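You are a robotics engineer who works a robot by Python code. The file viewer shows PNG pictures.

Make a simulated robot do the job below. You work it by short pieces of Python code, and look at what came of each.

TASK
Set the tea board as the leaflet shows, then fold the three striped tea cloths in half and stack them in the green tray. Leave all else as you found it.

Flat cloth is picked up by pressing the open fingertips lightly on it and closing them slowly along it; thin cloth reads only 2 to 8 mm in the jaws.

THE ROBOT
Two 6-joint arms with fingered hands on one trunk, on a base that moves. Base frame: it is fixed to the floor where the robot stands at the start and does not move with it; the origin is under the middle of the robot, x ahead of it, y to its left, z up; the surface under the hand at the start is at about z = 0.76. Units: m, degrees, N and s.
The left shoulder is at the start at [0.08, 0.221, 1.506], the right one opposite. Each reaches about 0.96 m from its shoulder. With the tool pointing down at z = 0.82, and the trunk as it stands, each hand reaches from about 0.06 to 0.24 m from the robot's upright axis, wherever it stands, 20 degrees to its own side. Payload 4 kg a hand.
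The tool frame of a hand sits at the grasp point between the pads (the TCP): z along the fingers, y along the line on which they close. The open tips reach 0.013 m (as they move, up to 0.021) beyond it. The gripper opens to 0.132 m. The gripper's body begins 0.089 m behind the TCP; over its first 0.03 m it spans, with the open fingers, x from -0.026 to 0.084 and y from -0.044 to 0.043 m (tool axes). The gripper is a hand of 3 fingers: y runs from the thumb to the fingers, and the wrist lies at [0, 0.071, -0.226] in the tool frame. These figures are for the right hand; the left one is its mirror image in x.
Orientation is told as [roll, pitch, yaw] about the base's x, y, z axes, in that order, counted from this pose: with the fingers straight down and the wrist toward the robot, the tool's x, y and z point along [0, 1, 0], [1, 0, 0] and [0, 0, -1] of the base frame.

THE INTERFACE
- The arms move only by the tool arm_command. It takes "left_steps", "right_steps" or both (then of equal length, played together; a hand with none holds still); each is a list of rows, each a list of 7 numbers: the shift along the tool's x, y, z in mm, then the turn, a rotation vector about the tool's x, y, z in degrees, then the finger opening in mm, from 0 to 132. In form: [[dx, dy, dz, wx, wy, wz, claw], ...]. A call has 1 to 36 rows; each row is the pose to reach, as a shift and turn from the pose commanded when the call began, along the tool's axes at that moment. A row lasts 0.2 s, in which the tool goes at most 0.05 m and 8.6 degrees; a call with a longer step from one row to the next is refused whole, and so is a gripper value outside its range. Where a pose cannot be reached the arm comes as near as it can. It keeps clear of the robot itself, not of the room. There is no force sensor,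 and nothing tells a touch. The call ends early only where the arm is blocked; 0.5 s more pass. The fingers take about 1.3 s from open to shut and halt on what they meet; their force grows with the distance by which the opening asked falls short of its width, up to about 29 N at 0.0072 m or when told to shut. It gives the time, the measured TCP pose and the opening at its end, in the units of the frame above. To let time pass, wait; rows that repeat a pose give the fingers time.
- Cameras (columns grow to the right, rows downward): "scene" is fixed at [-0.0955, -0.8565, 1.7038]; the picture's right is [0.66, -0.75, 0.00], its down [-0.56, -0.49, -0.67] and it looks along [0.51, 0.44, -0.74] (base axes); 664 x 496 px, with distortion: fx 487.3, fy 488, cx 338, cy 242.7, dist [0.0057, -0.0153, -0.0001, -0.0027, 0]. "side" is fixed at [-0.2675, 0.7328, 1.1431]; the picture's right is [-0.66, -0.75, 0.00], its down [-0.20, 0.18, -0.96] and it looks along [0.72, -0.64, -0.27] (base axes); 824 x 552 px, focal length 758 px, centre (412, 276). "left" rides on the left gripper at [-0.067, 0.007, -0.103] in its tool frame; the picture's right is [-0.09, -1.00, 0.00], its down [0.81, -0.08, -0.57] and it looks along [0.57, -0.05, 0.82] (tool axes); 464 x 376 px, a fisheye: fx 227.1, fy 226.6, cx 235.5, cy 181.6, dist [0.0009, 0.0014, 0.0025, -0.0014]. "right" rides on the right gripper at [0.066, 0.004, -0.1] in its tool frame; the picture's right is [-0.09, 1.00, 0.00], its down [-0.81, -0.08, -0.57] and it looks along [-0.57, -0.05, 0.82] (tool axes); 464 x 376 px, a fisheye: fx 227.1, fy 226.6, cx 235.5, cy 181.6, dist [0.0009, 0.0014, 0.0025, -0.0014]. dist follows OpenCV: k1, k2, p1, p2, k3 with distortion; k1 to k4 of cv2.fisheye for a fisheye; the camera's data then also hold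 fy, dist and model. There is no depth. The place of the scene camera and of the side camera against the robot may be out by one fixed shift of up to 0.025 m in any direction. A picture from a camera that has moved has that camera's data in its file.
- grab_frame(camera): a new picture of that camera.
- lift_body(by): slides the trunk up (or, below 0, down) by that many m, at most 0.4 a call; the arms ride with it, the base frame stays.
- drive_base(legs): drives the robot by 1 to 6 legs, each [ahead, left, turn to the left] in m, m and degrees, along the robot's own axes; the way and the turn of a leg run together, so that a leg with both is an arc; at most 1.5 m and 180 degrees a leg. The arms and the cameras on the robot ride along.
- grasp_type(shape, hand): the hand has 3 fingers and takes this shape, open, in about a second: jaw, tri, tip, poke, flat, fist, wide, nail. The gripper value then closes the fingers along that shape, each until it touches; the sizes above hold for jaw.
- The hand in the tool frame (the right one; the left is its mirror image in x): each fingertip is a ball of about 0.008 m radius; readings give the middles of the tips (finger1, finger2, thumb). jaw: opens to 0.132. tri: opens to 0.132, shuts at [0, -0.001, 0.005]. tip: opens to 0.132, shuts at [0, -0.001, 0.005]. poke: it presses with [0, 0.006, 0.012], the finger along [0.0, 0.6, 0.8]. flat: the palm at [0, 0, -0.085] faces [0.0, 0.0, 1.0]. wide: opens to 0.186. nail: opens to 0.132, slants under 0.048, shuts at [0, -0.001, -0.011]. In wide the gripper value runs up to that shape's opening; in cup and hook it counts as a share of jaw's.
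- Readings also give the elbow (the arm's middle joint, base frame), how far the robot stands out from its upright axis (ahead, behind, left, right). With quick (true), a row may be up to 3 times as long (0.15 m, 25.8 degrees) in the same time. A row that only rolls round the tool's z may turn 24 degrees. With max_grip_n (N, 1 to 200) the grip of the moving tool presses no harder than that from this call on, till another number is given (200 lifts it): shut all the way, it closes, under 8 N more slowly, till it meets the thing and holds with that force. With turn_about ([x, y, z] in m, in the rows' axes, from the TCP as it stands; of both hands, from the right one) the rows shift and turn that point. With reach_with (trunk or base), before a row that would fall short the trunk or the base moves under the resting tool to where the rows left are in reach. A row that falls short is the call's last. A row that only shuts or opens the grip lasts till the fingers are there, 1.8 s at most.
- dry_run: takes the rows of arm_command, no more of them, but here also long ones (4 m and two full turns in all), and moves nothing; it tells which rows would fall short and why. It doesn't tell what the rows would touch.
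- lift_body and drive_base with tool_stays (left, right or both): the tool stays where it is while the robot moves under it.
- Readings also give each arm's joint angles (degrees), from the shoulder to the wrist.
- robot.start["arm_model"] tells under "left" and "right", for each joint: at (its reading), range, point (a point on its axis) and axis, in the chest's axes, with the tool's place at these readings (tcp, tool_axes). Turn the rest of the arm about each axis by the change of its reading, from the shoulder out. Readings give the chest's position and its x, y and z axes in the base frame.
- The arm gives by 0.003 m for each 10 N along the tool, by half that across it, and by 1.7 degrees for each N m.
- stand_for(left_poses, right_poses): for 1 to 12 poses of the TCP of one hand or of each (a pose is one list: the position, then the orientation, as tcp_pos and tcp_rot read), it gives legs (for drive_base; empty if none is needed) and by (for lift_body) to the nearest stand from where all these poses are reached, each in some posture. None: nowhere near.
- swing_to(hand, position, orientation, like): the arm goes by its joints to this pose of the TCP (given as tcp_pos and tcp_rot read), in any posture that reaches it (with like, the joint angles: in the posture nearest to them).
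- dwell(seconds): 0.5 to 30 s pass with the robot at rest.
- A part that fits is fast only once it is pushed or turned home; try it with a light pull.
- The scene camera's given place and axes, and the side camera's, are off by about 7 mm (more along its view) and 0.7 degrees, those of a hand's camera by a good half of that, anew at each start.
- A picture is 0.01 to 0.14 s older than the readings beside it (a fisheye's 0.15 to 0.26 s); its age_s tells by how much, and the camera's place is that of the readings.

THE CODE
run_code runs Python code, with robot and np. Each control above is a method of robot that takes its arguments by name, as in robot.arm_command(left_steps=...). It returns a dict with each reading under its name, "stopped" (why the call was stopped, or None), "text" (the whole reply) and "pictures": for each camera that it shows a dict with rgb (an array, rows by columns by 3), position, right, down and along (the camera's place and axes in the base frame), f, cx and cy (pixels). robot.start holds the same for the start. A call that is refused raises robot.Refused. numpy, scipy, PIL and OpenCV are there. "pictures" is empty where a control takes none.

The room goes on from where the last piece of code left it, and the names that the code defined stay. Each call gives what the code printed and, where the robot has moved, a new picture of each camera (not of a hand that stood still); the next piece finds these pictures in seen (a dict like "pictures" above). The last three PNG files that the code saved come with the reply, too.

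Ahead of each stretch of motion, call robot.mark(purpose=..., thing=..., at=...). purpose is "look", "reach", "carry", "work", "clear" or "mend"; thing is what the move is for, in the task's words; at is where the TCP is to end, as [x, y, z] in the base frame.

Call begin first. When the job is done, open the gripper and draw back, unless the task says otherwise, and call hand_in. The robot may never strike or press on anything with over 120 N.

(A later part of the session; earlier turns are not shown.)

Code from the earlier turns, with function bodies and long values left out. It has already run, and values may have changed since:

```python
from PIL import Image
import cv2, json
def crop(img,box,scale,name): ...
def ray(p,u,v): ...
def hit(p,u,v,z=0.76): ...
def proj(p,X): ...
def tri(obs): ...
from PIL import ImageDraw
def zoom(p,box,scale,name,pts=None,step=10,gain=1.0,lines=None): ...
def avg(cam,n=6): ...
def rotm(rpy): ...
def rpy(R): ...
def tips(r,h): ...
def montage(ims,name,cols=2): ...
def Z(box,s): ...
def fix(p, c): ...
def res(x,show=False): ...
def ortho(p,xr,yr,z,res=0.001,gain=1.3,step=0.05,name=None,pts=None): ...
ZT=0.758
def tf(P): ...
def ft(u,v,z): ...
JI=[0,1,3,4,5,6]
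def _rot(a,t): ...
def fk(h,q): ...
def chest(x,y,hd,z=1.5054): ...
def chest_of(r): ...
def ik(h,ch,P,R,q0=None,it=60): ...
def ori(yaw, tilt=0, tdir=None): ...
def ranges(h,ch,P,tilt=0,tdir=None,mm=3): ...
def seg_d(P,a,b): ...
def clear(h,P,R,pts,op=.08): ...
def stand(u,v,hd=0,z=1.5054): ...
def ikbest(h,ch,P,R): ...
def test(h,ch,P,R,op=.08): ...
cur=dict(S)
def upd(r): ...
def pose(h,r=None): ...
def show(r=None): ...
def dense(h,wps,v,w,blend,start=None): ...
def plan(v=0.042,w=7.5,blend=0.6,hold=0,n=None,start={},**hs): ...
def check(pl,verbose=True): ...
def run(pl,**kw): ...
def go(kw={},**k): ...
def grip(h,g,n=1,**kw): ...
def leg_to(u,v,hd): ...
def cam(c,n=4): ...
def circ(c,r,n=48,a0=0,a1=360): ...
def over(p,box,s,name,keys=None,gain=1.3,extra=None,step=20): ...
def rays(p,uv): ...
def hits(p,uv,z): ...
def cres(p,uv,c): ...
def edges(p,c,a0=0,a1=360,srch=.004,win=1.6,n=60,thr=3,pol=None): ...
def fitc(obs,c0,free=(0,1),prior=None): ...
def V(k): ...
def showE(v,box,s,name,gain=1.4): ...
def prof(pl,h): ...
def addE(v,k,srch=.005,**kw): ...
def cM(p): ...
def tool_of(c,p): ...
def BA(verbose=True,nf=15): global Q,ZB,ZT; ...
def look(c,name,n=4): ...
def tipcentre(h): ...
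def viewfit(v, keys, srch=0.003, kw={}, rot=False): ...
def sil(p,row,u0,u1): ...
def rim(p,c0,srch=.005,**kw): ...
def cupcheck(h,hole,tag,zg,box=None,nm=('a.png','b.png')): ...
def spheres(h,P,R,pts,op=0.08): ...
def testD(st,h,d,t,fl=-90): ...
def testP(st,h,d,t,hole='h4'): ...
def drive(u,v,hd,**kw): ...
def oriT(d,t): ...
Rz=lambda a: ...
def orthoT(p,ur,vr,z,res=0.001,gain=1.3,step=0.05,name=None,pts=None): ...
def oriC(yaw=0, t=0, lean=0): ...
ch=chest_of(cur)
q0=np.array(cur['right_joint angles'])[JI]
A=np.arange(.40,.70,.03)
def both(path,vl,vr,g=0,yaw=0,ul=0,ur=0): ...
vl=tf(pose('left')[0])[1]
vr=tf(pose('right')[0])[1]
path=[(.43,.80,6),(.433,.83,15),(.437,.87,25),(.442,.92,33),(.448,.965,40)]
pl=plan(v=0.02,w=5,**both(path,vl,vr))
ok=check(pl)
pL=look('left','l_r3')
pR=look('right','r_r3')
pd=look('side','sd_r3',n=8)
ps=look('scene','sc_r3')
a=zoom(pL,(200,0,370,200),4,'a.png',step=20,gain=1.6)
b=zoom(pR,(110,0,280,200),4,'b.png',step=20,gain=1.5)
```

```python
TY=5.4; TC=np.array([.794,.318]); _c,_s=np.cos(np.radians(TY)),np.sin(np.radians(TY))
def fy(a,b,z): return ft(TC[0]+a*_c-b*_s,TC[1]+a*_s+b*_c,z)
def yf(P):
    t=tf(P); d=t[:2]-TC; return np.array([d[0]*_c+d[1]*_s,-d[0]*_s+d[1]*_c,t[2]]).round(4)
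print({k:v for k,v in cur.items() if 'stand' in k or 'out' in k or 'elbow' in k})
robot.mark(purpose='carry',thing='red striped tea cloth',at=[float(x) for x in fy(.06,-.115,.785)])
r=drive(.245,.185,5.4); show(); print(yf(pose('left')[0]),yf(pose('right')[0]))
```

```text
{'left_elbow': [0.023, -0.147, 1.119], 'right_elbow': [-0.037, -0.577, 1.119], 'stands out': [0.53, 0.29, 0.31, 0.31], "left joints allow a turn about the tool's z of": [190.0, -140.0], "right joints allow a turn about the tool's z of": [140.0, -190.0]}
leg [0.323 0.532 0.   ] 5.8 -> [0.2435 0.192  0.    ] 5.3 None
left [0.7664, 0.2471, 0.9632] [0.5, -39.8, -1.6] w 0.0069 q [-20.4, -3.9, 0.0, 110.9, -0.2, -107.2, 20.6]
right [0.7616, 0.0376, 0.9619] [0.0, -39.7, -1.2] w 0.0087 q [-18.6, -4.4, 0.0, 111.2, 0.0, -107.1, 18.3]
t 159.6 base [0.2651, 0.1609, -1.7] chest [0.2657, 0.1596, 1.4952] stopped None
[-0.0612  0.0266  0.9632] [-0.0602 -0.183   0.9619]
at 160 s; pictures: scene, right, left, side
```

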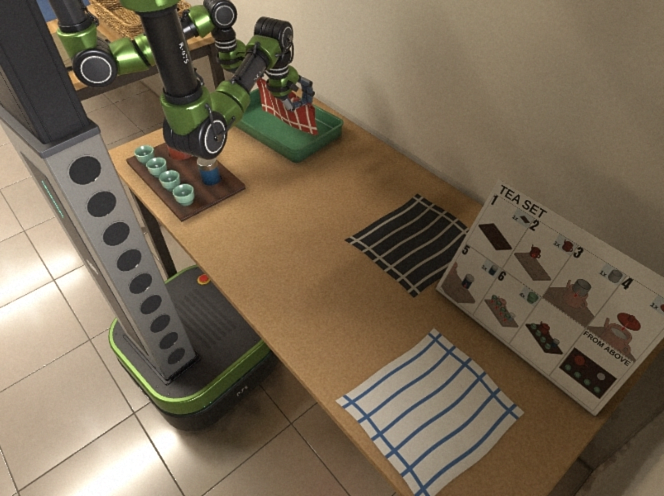

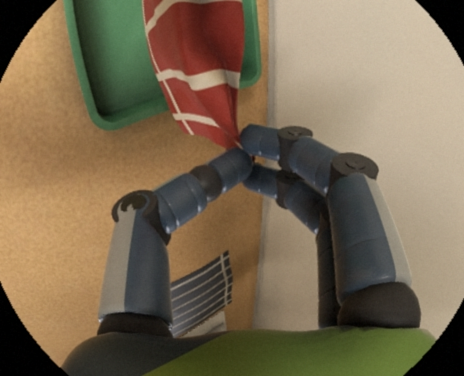

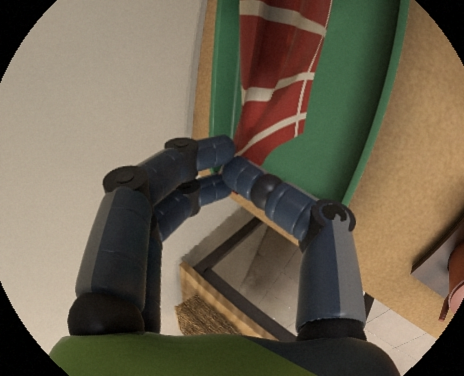

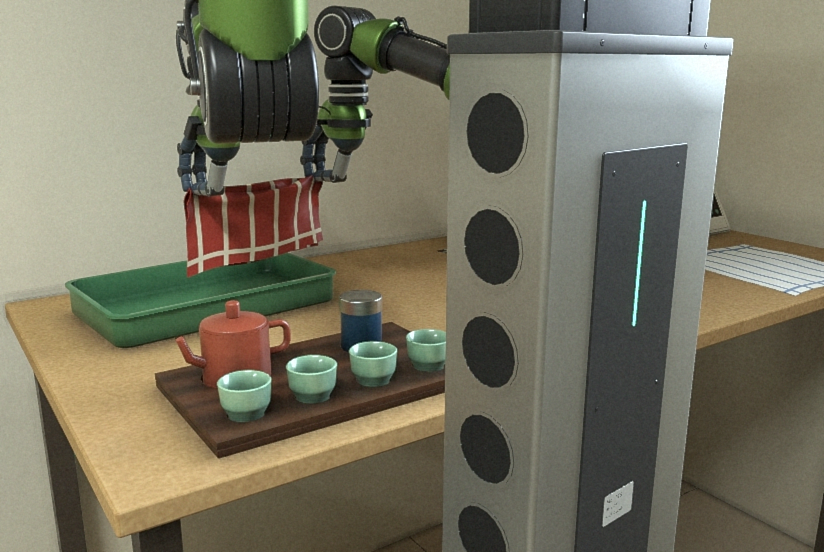

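```python
pL=look('left','l_r4',n=1); pR=look('right','r_r4',n=1); pd=look('side','sd_r4',n=1); ps=look('scene','sc_r4',n=1)
def rect(a,b,z,n=12):
    c=[(-a,-b),(-a,b),(a,b),(a,-b),(-a,-b)]; return np.array([fy(c[i][0]+(c[i+1][0]-c[i][0])*t,c[i][1]+(c[i+1][1]-c[i][1])*t,z) for i in range(4) for t in np.linspace(0,1,n,endpoint=False)])
RR_=rect(.1075,.18,.807)
a=zoom(pL,(150,0,464,260),2.3,'a.png',step=20,gain=1.4,pts=proj(pL,RR_)); b=zoom(pR,(30,0,344,260),2.3,'b.png',step=20,gain=1.4,pts=proj(pR,RR_)); montage([a,b],'a.png',2)
zoom(pd,(50,150,370,360),4,'b.png',step=20,gain=1.2,pts=proj(pd,RR_))
zoom(ps,(215,60,355,170),8,'c.png',step=20,gain=1.3,pts=proj(ps,RR_))
```

```text
l_r4 cam in tool [-59.8   7.6 -97.8]
r_r4 cam in tool [ 67.    2.6 -99.6]
at 165 s; pictures: a.png, b.png, c.png
```

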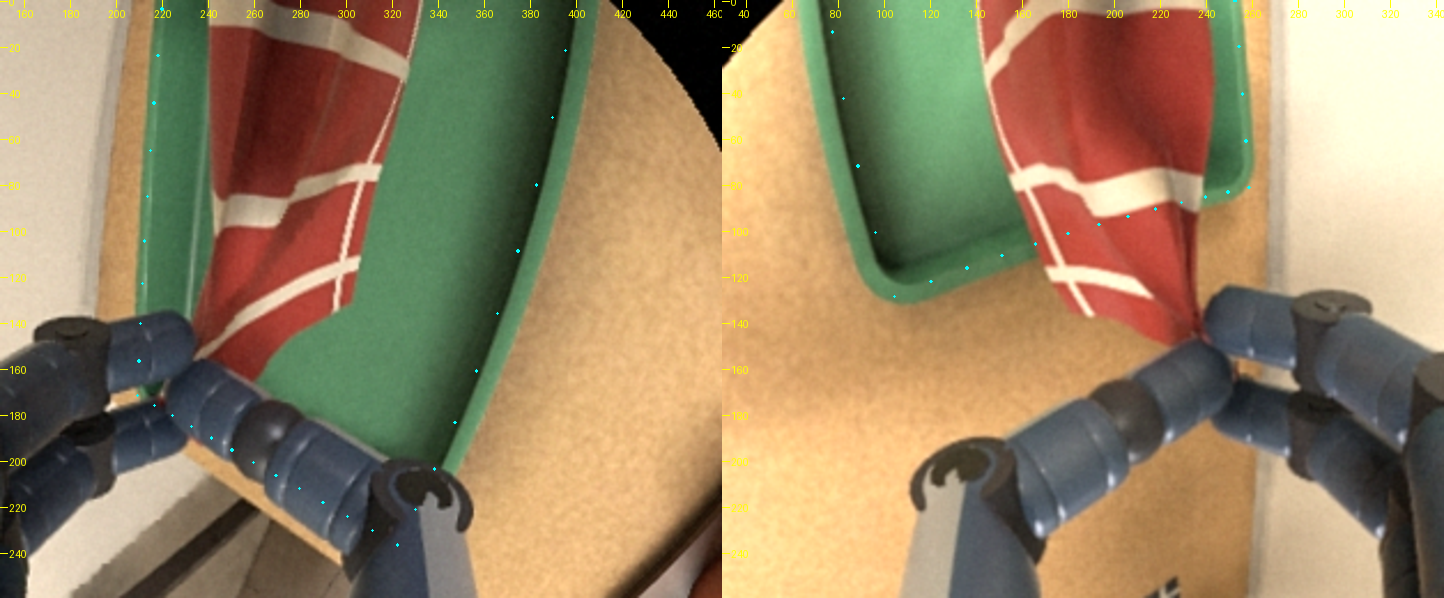

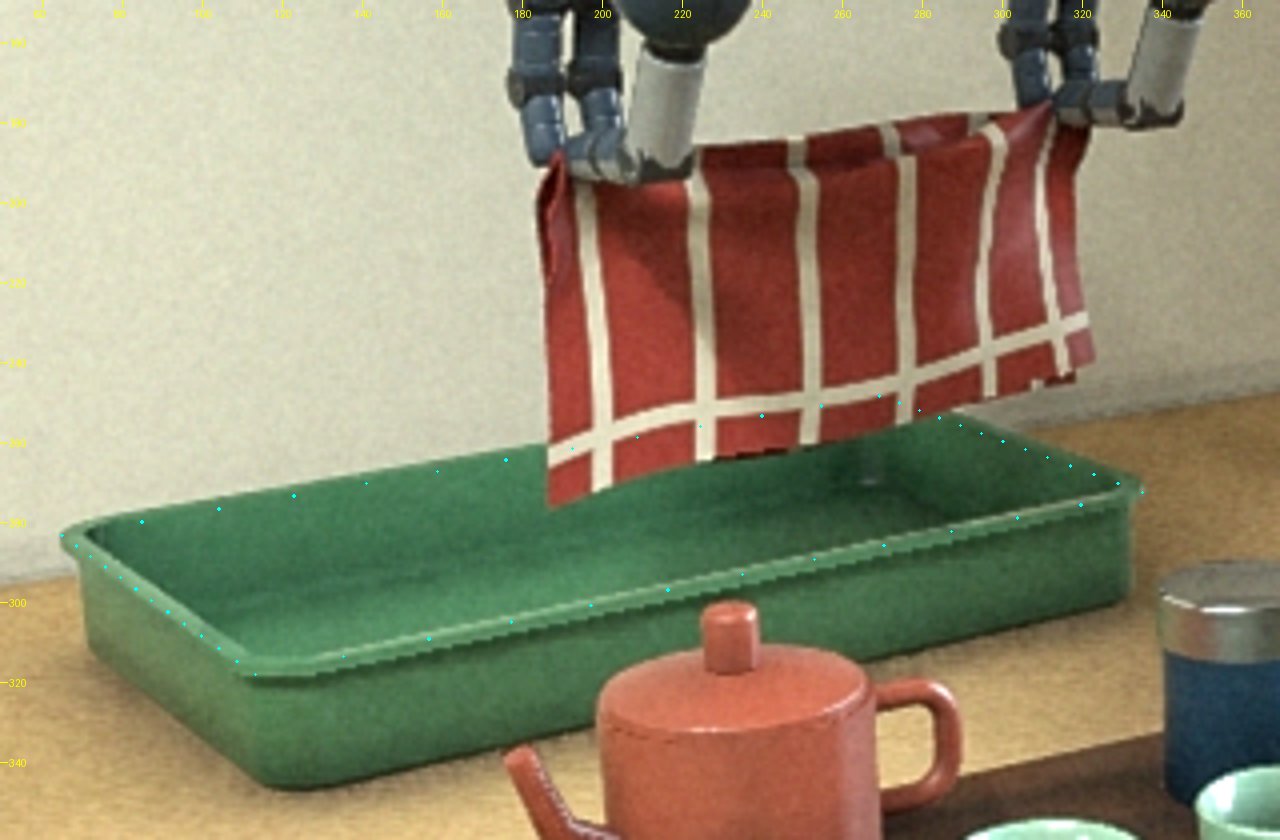

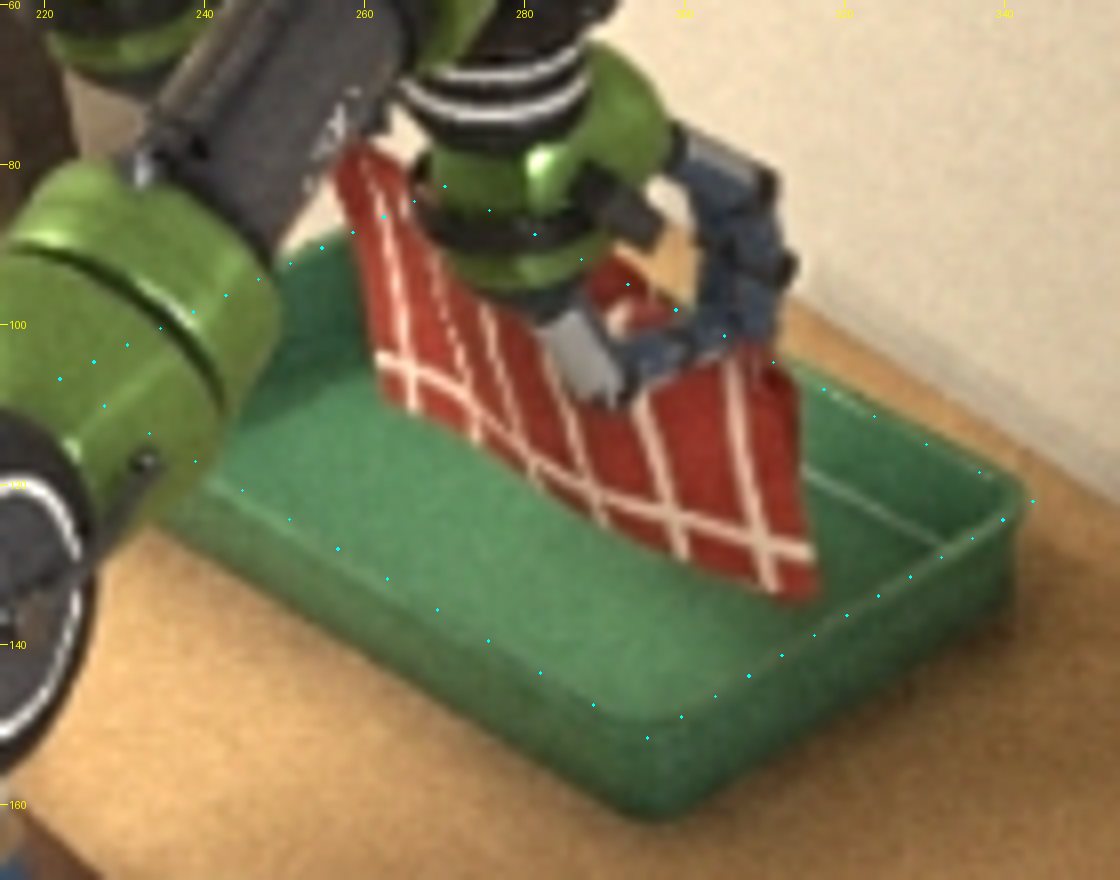

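```python
for ob in [[(pd,186.5,276),(ps,262.5,110),(pL,302,131)],[(pd,323,239.5),(ps,316.5,133),(pR,180,136)],[(pd,252,260.5),(ps,282,121)],[(pd,275.5,255),(ps,290,125.5)]]:
    X,e=tri(ob); print(yf(X),e)
def lay(path,bc,half,g=0):
    return dict(left=[(fy(a,bc+half,z),oriC(TY,t),g) for a,z,t in path],right=[(fy(a,bc-half,z),oriC(TY,t),g) for a,z,t in path])
half=(yf(pose('left')[0])[1]-yf(pose('right')[0])[1])/2; print(half)
path=[(-.072,.958,39),(-.078,.912,33),(-.05,.886,30),(-.003,.852,30),(.036,.817,30),(.062,.789,30)]
pl=plan(v=[.028,.022,.018,.018,.016,.014],w=5,**lay(path,-.008,half)); ok=check(pl)
for P,R,g in pl[1]['right']: print(yf(P))
```

```text
[-0.0431  0.0452  0.826 ] [array([0.6, 1.1]), array([-0.4, -0.6]), array([-0.6, -0.9])]
[-0.0408 -0.2032  0.8486] [array([ 0.7, -0.8]), array([-0.6,  0.9]), array([ 2.7, -1.6])]
[-0.0509 -0.0611  0.835 ] [array([0.3, 0.5]), array([ 0. , -0.3])]
[-0.0539 -0.1017  0.8384] [array([0.2, 0.3]), array([ 0. , -0.2])]
0.1048
left 19 rows; margin 8 err 0.0 dq 6 q [ -6.  24.  47.   1. -81.   5.] {}
right 19 rows; margin 8 err 0.0 dq 7 q [-20.  32.  32.   3. -74.  19.] {}
every row is in reach
left fingertips at the last pose, as now bent (base frame): [[0.9, 0.303, 0.789], [0.9, 0.327, 0.789], [0.889, 0.316, 0.786]]
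right fingertips at the last pose, as now bent (base frame): [[0.896, 0.118, 0.79], [0.894, 0.094, 0.79], [0.884, 0.106, 0.788]]
[-0.0612 -0.1768  0.9616]
[-0.0643 -0.1583  0.9605]
[-0.0686 -0.1332  0.9584]
[-0.0725 -0.1166  0.9499]
[-0.0752 -0.1129  0.9321]
[-0.074  -0.1128  0.9138]
[-0.0649 -0.1128  0.9002]
[-0.0523 -0.1128  0.8887]
[-0.039  -0.1128  0.8781]
[-0.0252 -0.1128  0.8681]
[-0.0116 -0.1128  0.8581]
[ 0.0012 -0.1128  0.848 ]
[ 0.0127 -0.1128  0.8379]
[ 0.024  -0.1128  0.8278]
[ 0.0347 -0.1128  0.8177]
[ 0.0444 -0.1128  0.8079]
[ 0.0534 -0.1128  0.7982]
[ 0.0598 -0.1128  0.7913]
[ 0.062  -0.1128  0.789 ]
at 169 s; pictures: scene, side
```

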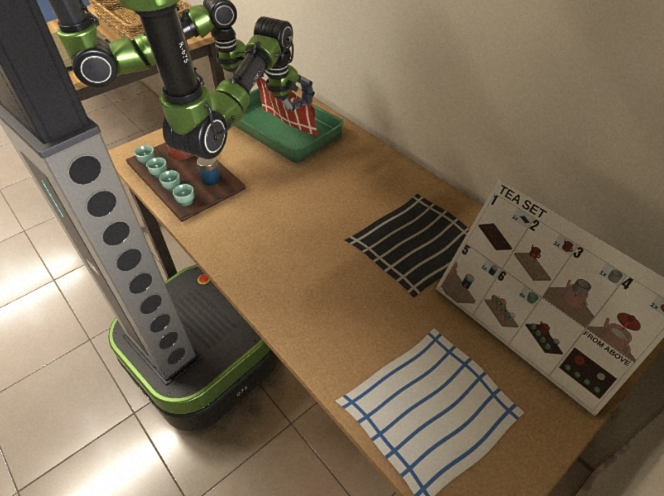

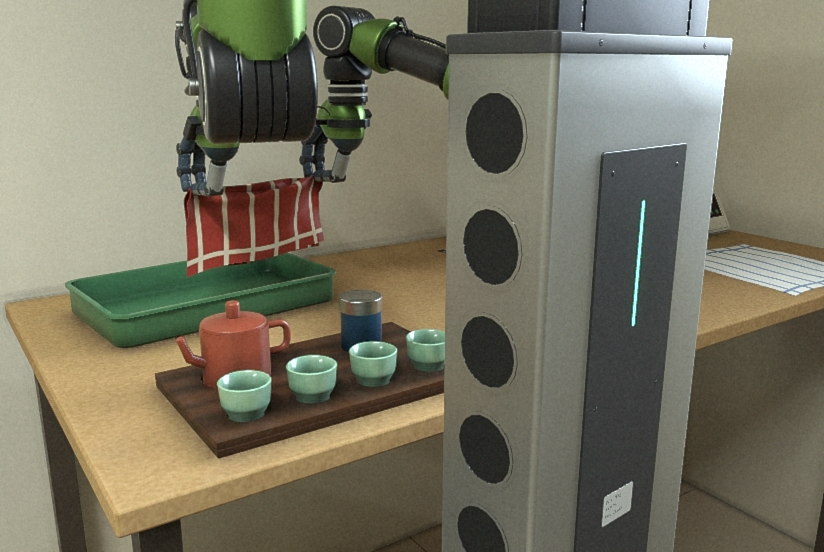

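```python
path=[(-.078,.958,39),(-.096,.912,34),(-.072,.886,31),(-.02,.854,30),(.028,.821,30),(.064,.790,30)]
pl=plan(v=[.028,.022,.018,.018,.016,.014],w=5,**lay(path,-.008,half)); ok=check(pl)
if ok:
    robot.mark(purpose='carry',thing='red striped tea cloth',at=[float(x) for x in fy(.064,-.113,.79)])
    r=run(pl); show(); print(yf(pose('left')[0]),yf(pose('right')[0]))
    pL=look('left','l_r5',n=1); pR=look('right','r_r5',n=1); pd=look('side','sd_r5',n=1); ps=look('scene','sc_r5',n=1)
    zoom(pd,(50,150,370,360),4,'b.png',step=20,gain=1.2)
    zoom(ps,(215,60,355,170),8,'c.png',step=20,gain=1.3)
```

```text
left 20 rows; margin 8 err 0.0 dq 6 q [ -6.  24.  46.   1. -81.   5.] {}
right 20 rows; margin 8 err 0.0 dq 7 q [-20.  33.  32.   3. -74.  19.] {}
every row is in reach
left fingertips at the last pose, as now bent (base frame): [[0.902, 0.303, 0.79], [0.902, 0.327, 0.79], [0.891, 0.316, 0.787]]
right fingertips at the last pose, as now bent (base frame): [[0.898, 0.118, 0.791], [0.896, 0.094, 0.791], [0.886, 0.106, 0.789]]
left [0.8939, 0.3153, 0.7888] [-0.4, -30.0, -1.4] w 0.0069 q [-5.8, 22.8, 0.0, 49.0, 1.3, -81.6, 5.3]
right [0.8891, 0.1064, 0.7896] [-0.1, -30.2, -1.6] w 0.0084 q [-20.4, 30.8, 0.0, 35.8, 3.4, -75.6, 19.4]
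t 177.4 base [0.2651, 0.1611, -1.7] chest [0.2686, 0.1624, 1.4952] stopped None
[0.0643 0.0983 0.7888] [ 0.0654 -0.1106  0.7896]
l_r5 cam in tool [-62.7   7.  -99.7]
r_r5 cam in tool [  65.4    3.  -100.1]
at 179 s; pictures: scene, right, left, side, b.png, c.png
```

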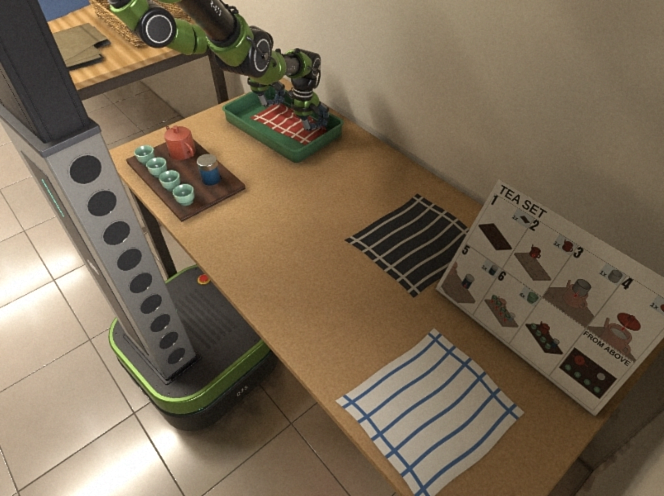

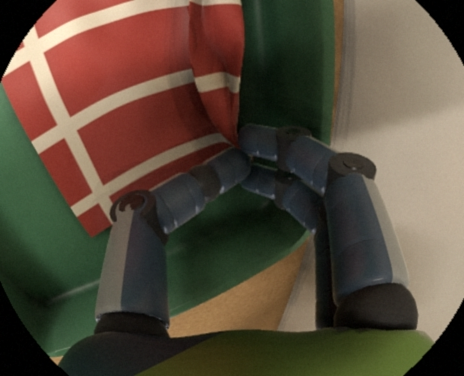

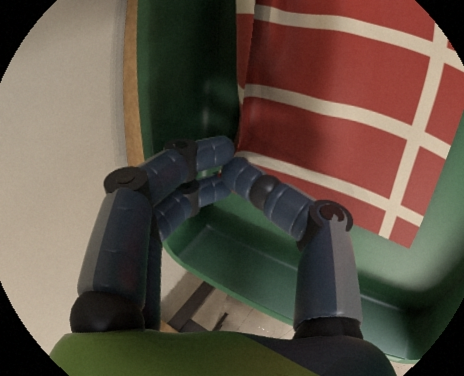

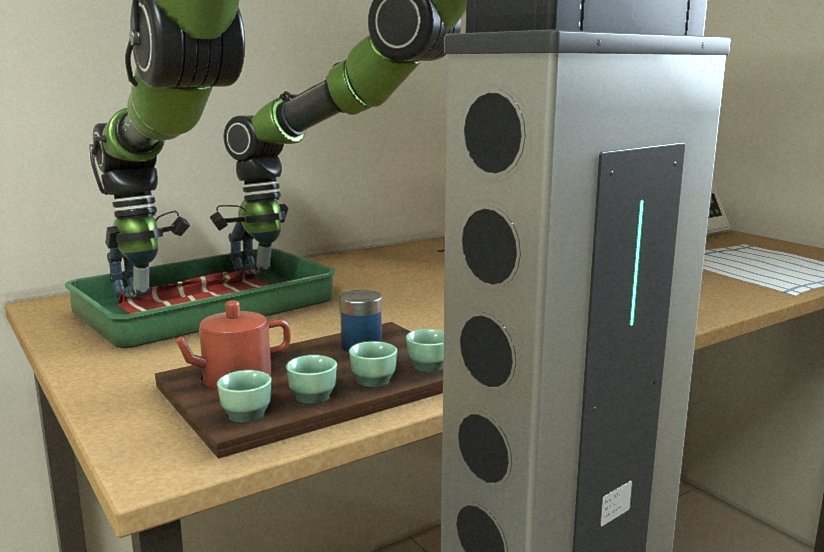

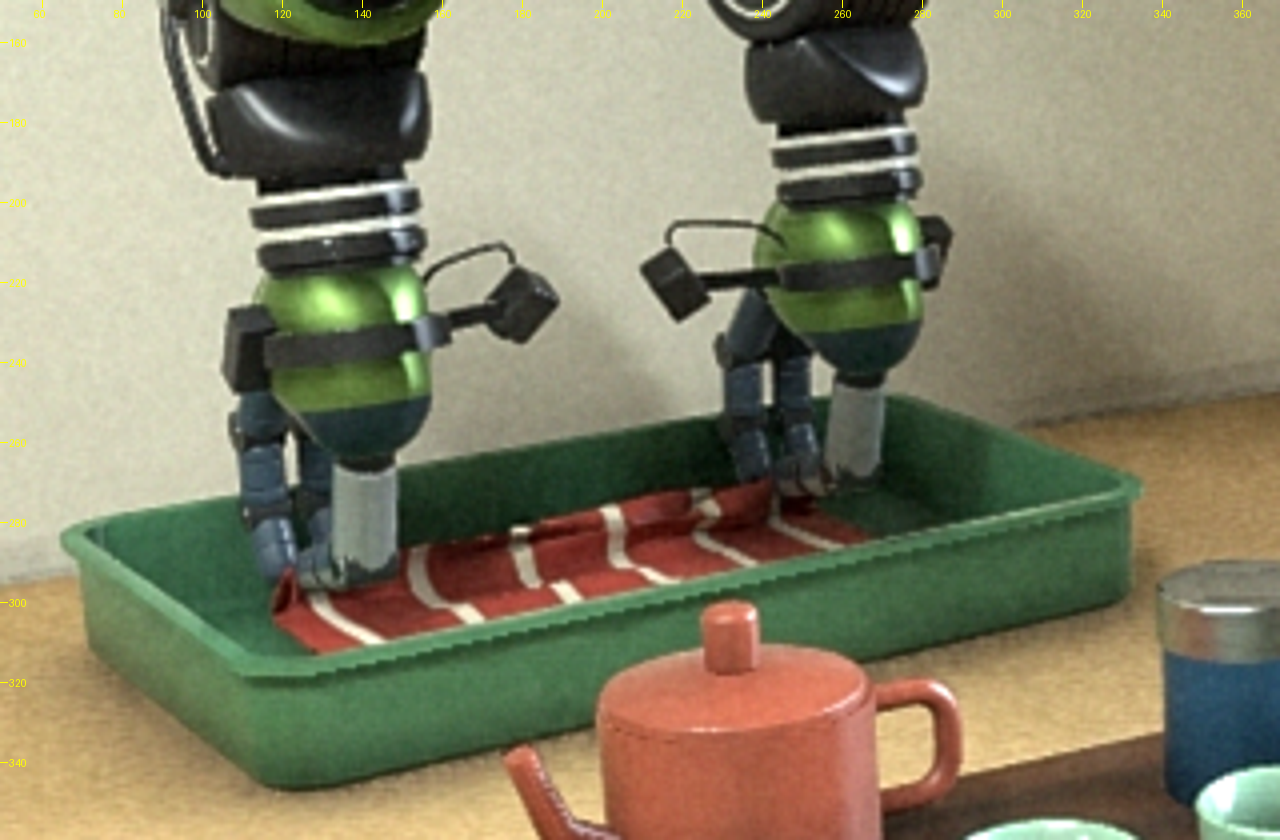

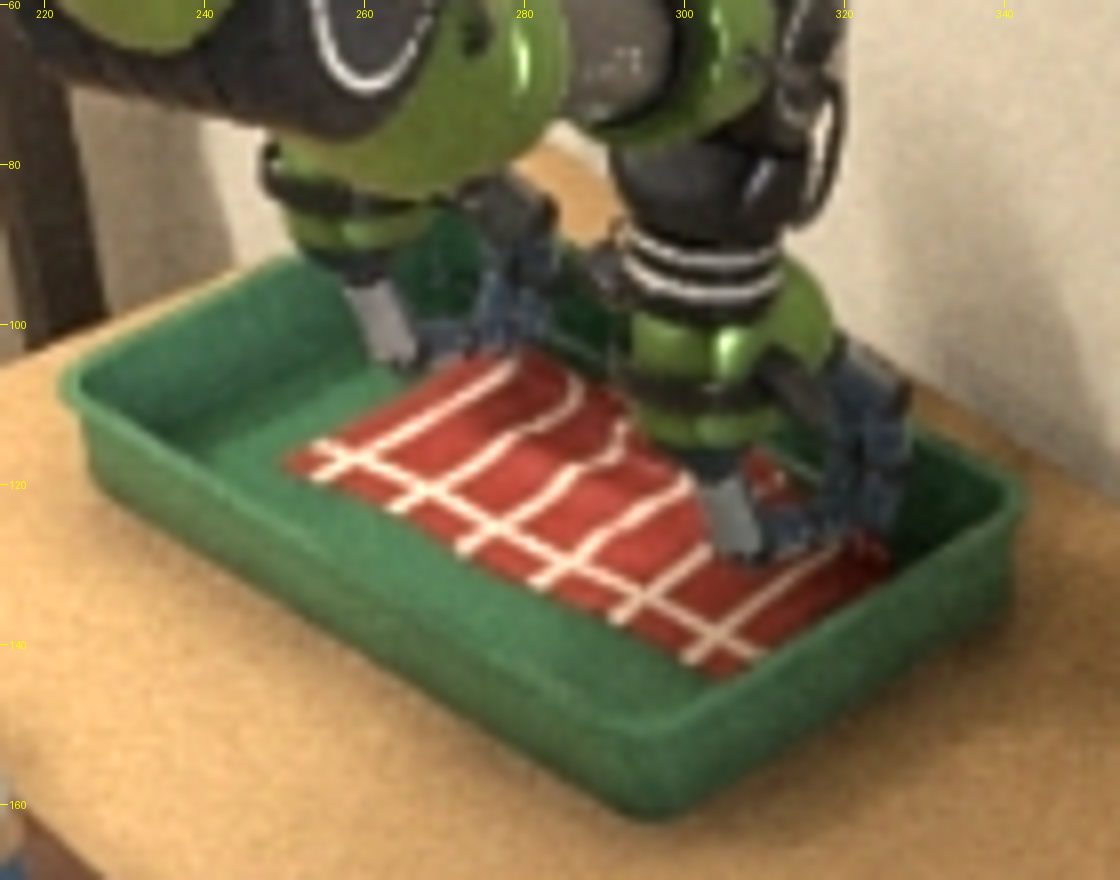

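```python
def orthoY(p,ar,br,z,res=0.0005,gain=1.4,step=0.05,name=None,pts=None):
    us=np.arange(ar[1],ar[0],-res); vs=np.arange(br[1],br[0],-res)
    Vv,U=np.meshgrid(vs,us); O=fy(0,0,z); Pw=O+U.ravel()[:,None]*(fy(1,0,z)-O)+Vv.ravel()[:,None]*(fy(0,1,z)-O)
    uv=proj(p,Pw).astype(np.float32).reshape(*U.shape,2)
    im=Image.fromarray(cv2.remap(np.clip(p['rgb'].astype(float)*gain,0,255).astype(np.uint8),uv[...,0],uv[...,1],cv2.INTER_CUBIC)); d=ImageDraw.Draw(im)
    gx=np.arange(np.ceil(ar[0]/step),ar[1]/step+1e-6)*step; gy=np.arange(np.ceil(br[0]/step),br[1]/step+1e-6)*step
    for x in gx:
        d.text((2,(ar[1]-x)/res-5),'%.2f'%x,fill=(255,255,0))
        for y in gy:
            a,b=(br[1]-y)/res,(ar[1]-x)/res; d.line([a-2,b,a+2,b],fill=(0,255,255)); d.line([a,b-2,a,b+2],fill=(0,255,255))
    for y in gy: d.text(((br[1]-y)/res-12,2),'%.2f'%y,fill=(255,255,0))
    if name: im.save(name)
    return im
a=orthoY(pL,(-.13,.15),(-.02,.2),.766,gain=1.9); b=orthoY(pR,(-.13,.15),(-.2,.02),.766,gain=1.7); montage([a,b],'a.png',2)
orthoY(ps,(-.13,.15),(-.21,.21),.766,name='b.png')
print([yf(t) for t in tips(cur,'left')],[yf(t) for t in tips(cur,'right')])
```

```text
[array([0.0715, 0.0865, 0.7893]), array([0.0708, 0.1101, 0.7899]), array([0.061 , 0.0984, 0.7875])] [array([ 0.074 , -0.0986,  0.7909]), array([ 0.0736, -0.1224,  0.7905]), array([ 0.0622, -0.1098,  0.7895])]
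at 179 s; pictures: a.png, b.png
```

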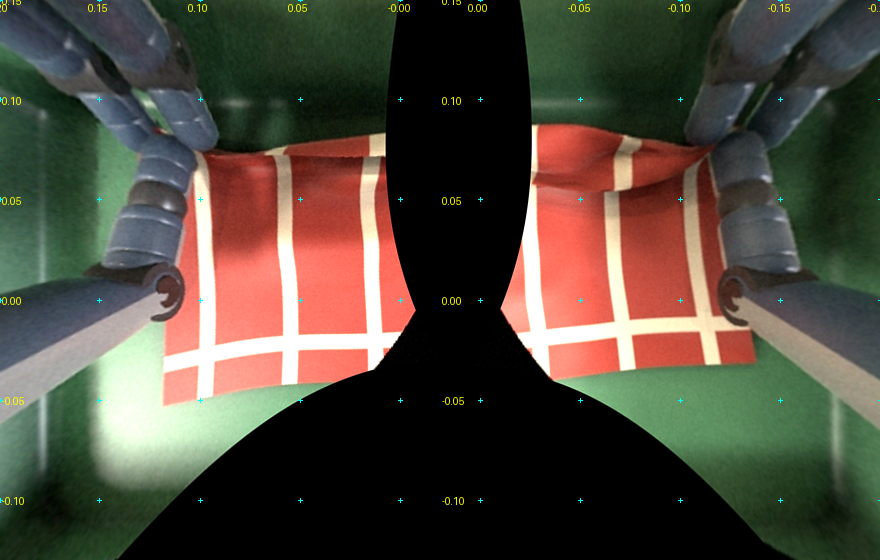

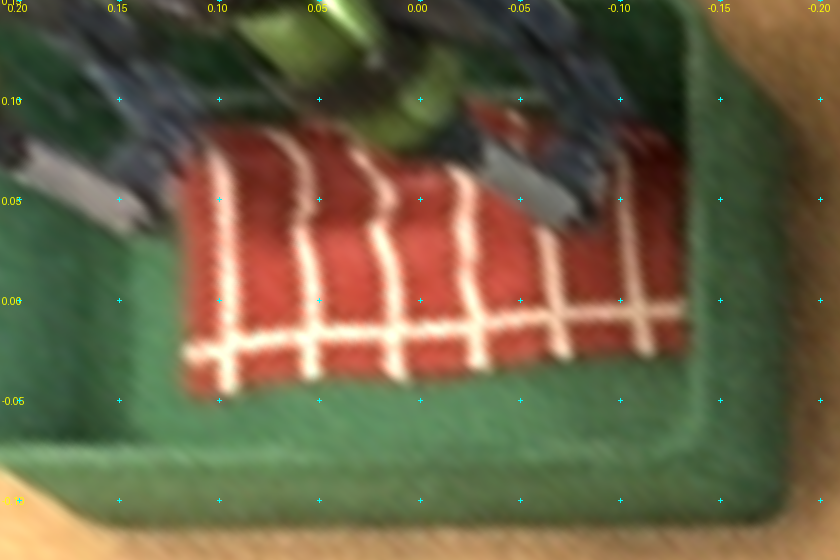

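```python
robot.mark(purpose='clear',thing='red striped tea cloth',at=[float(x) for x in fy(-.03,-.113,.93)])
def lay2(path,bc,half):
    return dict(left=[(fy(a,bc+half,z),oriC(TY,t),g) for a,z,t,g in path],right=[(fy(a,bc-half,z),oriC(TY,t),g) for a,z,t,g in path])
r=grip(['left','right'],24,n=2)
path=[(.062,.82,30,26),(.04,.87,31,36),(-.03,.93,35,42)]
pl=plan(v=[.015,.028,.04],w=5,**lay2(path,-.006,half)); ok=check(pl)
if ok:
    r=run(pl); show()
    pL=look('left','l_r6',n=2); pR=look('right','r_r6',n=2); pd=look('side','sd_r6',n=2); ps=look('scene','sc_r6',n=2)
    a=orthoY(pL,(-.13,.15),(-.1,.2),.766,gain=1.7); b=orthoY(pR,(-.13,.15),(-.2,.1),.766,gain=1.6); montage([a,b],'a.png',2)
    zoom(pd,(50,200,370,360),4,'b.png',step=20,gain=1.2)
    zoom(ps,(215,60,355,170),8,'c.png',step=20,gain=1.3)
```

```text
left 9 rows; margin 8 err 0.0 dq 10 q [  -7.    0.  102.    1. -107.    7.] {}
right 9 rows; margin 9 err 0.0 dq 10 q [ -26.    6.   95.    2. -106.   26.] {}
every row is in reach
left fingertips at the last pose, as now bent (base frame): [[0.819, 0.306, 0.937], [0.82, 0.33, 0.937], [0.786, 0.319, 0.915]]
right fingertips at the last pose, as now bent (base frame): [[0.814, 0.12, 0.937], [0.813, 0.096, 0.937], [0.78, 0.109, 0.916]]
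left [0.8002, 0.3174, 0.9295] [0.1, -34.9, -1.7] w 0.0411 q [-7.8, 0.2, 0.0, 102.1, 0.6, -107.2, 7.8]
right [0.7934, 0.1087, 0.9301] [0.0, -34.6, -1.5] w 0.0408 q [-25.6, 5.9, 0.0, 95.5, 2.4, -106.2, 26.2]
t 183.3 base [0.2652, 0.1611, -1.7] chest [0.2676, 0.1624, 1.4952] stopped None
l_r6 cam in tool [-62.4   7.  -99.4]
r_r6 cam in tool [  65.5    2.2 -100.3]
at 183 s; pictures: scene, right, left, side, a.png, b.png, c.png
```

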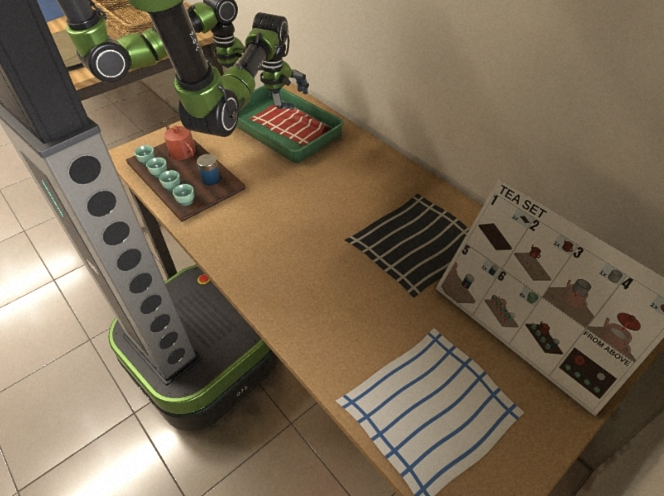

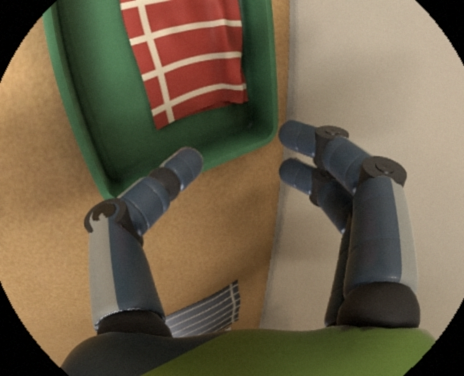

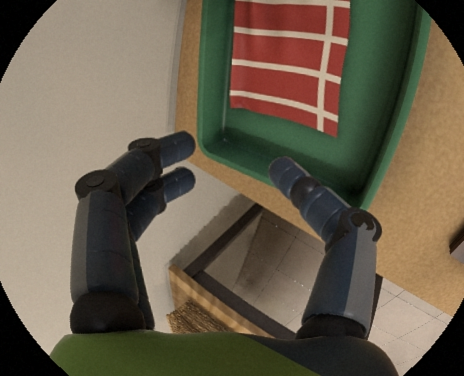

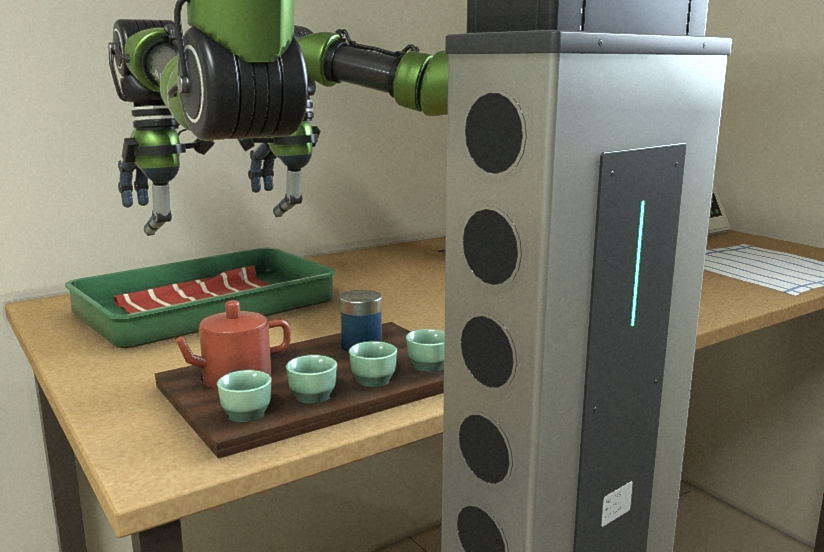

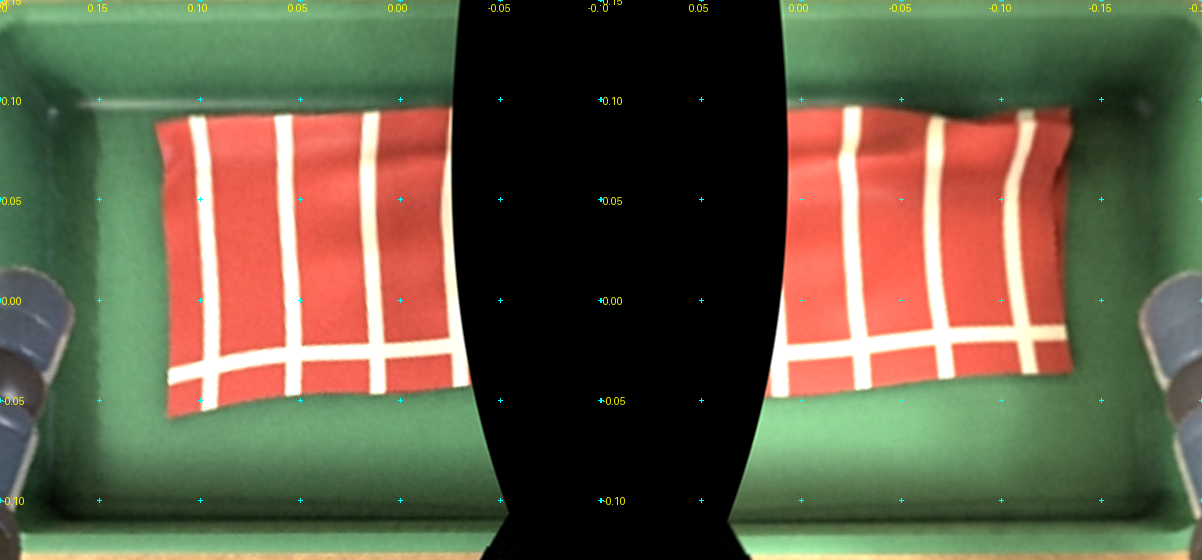

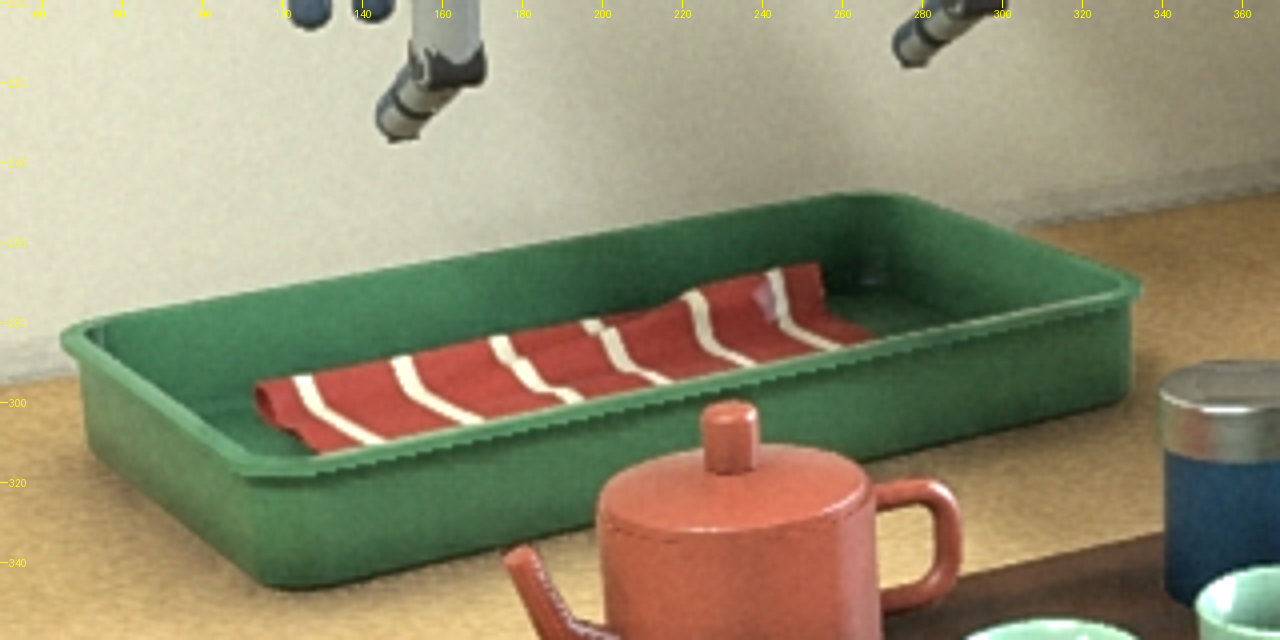

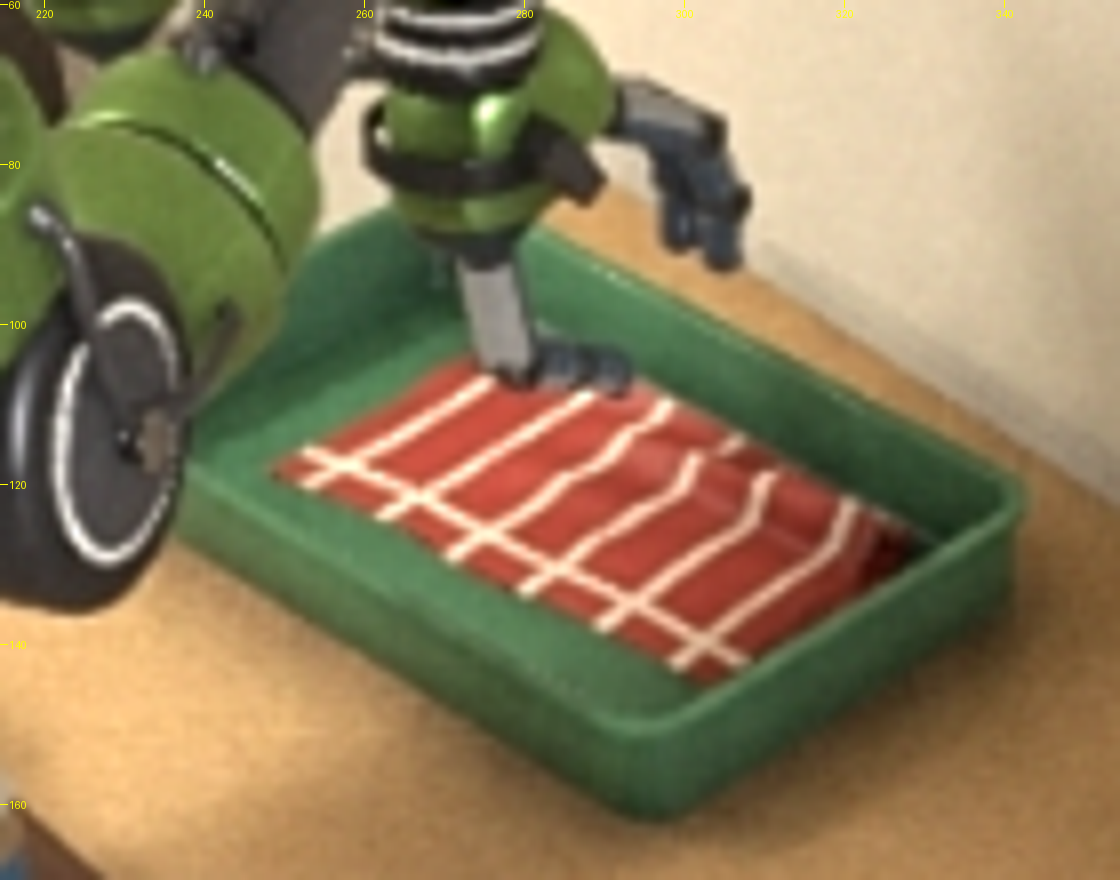

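```python
def onb(p,u,v,b):
    d=ray(p,u,v); O=p['position']; b0=yf(O)[1]; b1=yf(O+d)[1]; return yf(O+d*(b-b0)/(b1-b0))
for (u,v),b in zip([(125.5,293.5),(149.5,288.5),(174,283.5),(197,279.5),(222.5,272),(242.5,267)],[.10,.058,.015,-.026,-.066,-.111]): print(onb(pd,u,v,b))
for ob in [[(pd,222.5,272),(ps,309.5,118.5)],[(pd,242.5,267),(ps,320,121.8)],[(pd,174,283.5),(ps,297,109.5)]]:
    X,e=tri(ob); print(yf(X),e)
pd=look('side','sd_r6',n=10); zoom(pd,(100,250,280,325),7,'b.png',step=10,gain=1.3)
ps=look('scene','sc_r6',n=8); orthoT(ps,(0.25,.95),(-0.85,-.15),ZT+0.003,res=0.0007,name='a.png')
```

```text
[0.0755 0.0999 0.7825]
[0.083  0.058  0.7811]
[0.0857 0.0151 0.781 ]
[ 0.0857 -0.0259  0.7804]
[ 0.0695 -0.0659  0.7902]
[ 0.0829 -0.1109  0.7886]
[ 0.0647 -0.0643  0.7905] [array([0.4, 0.5]), array([ 0. , -0.3])]
[ 0.0727 -0.1058  0.7916] [array([0., 0.]), array([ 0., -0.])]
[0.0825 0.016  0.7813] [array([0.2, 0.3]), array([-0. , -0.2])]
at 183 s; pictures: b.png, a.png
```

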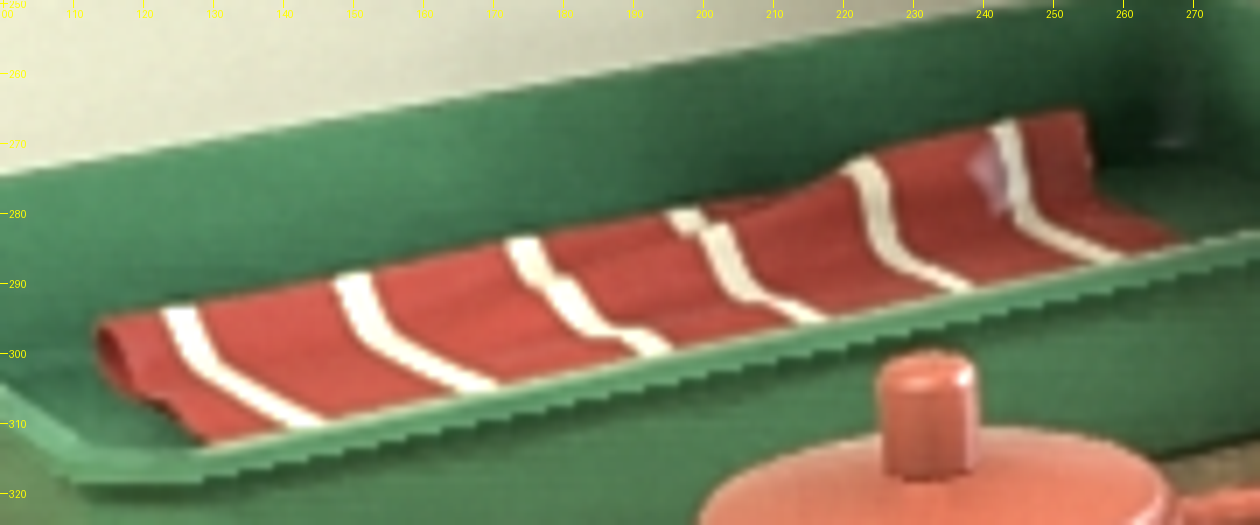

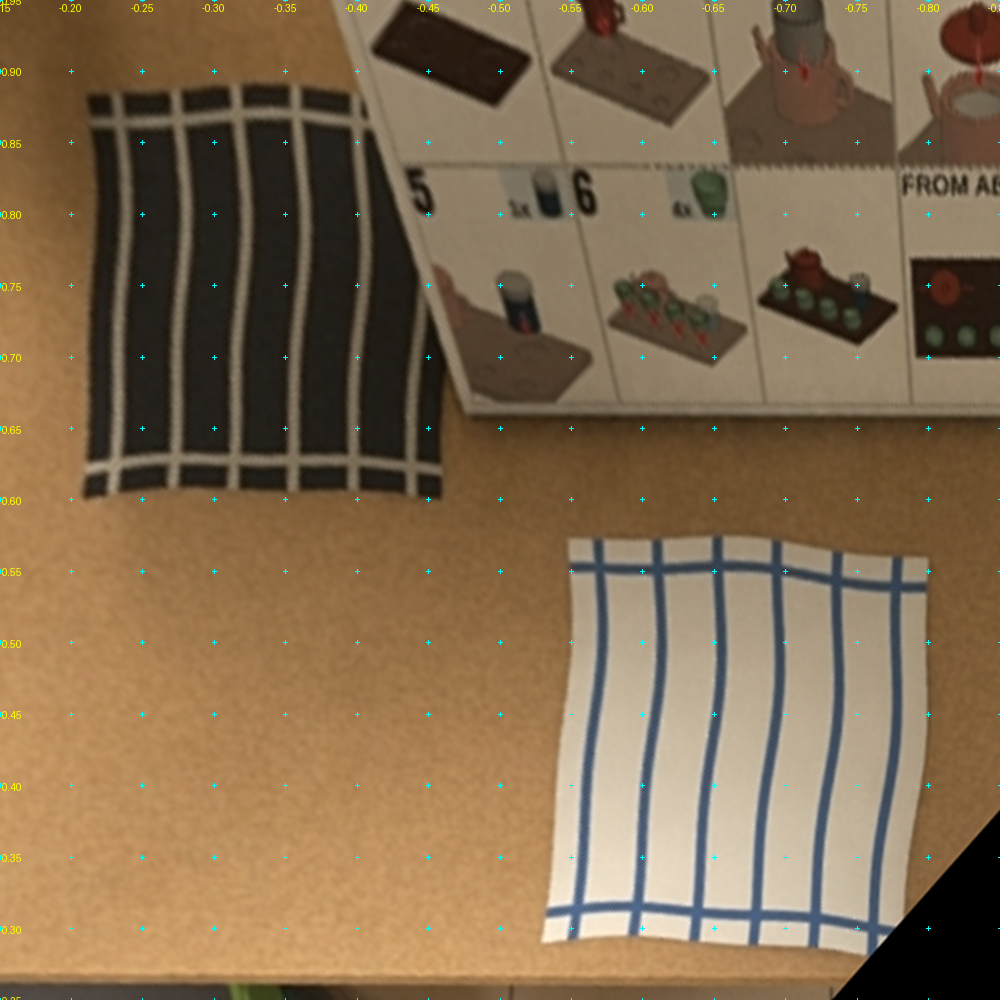

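```python
robot.mark(purpose='reach',thing='black striped tea cloth',at=[float(x) for x in ft(.7435,-.236,.773)])
r=drive(.252,-.245,0); show(); print(tf(pose('left')[0]),tf(pose('right')[0]))
pL=look('left','l_b0',n=3); pR=look('right','r_b0',n=3)
a=orthoT(pL,(0.56,0.95),(-0.52,-0.15),ZT+0.003,res=0.0006,gain=1.8); b=orthoT(pR,(0.56,0.95),(-0.52,-0.15),ZT+0.003,res=0.0006,gain=1.8)
montage([a,b],'a.png',2)
```

```text
leg [-0.012 -0.437  0.   ] -5.3 -> [ 0.2544 -0.2432  0.    ] 0.40000000000000036 None
left [0.768, -0.1673, 0.9298] [0.2, -34.9, -7.0] w 0.0411 q [-7.7, 0.1, 0.0, 102.2, 0.6, -107.3, 7.7]
right [0.7424, -0.3753, 0.9302] [0.0, -34.6, -6.8] w 0.0408 q [-25.6, 5.9, 0.0, 95.5, 2.4, -106.2, 26.2]
t 186.5 base [0.2229, -0.2724, -6.6] chest [0.2234, -0.2739, 1.4952] stopped None
[ 0.7827 -0.0725  0.9298] [ 0.7826 -0.282   0.9302]
l_b0 cam in tool [-62.    7.  -99.3]
r_b0 cam in tool [  65.4    2.  -100.4]
at 187 s; pictures: scene, right, left, side, a.png
```

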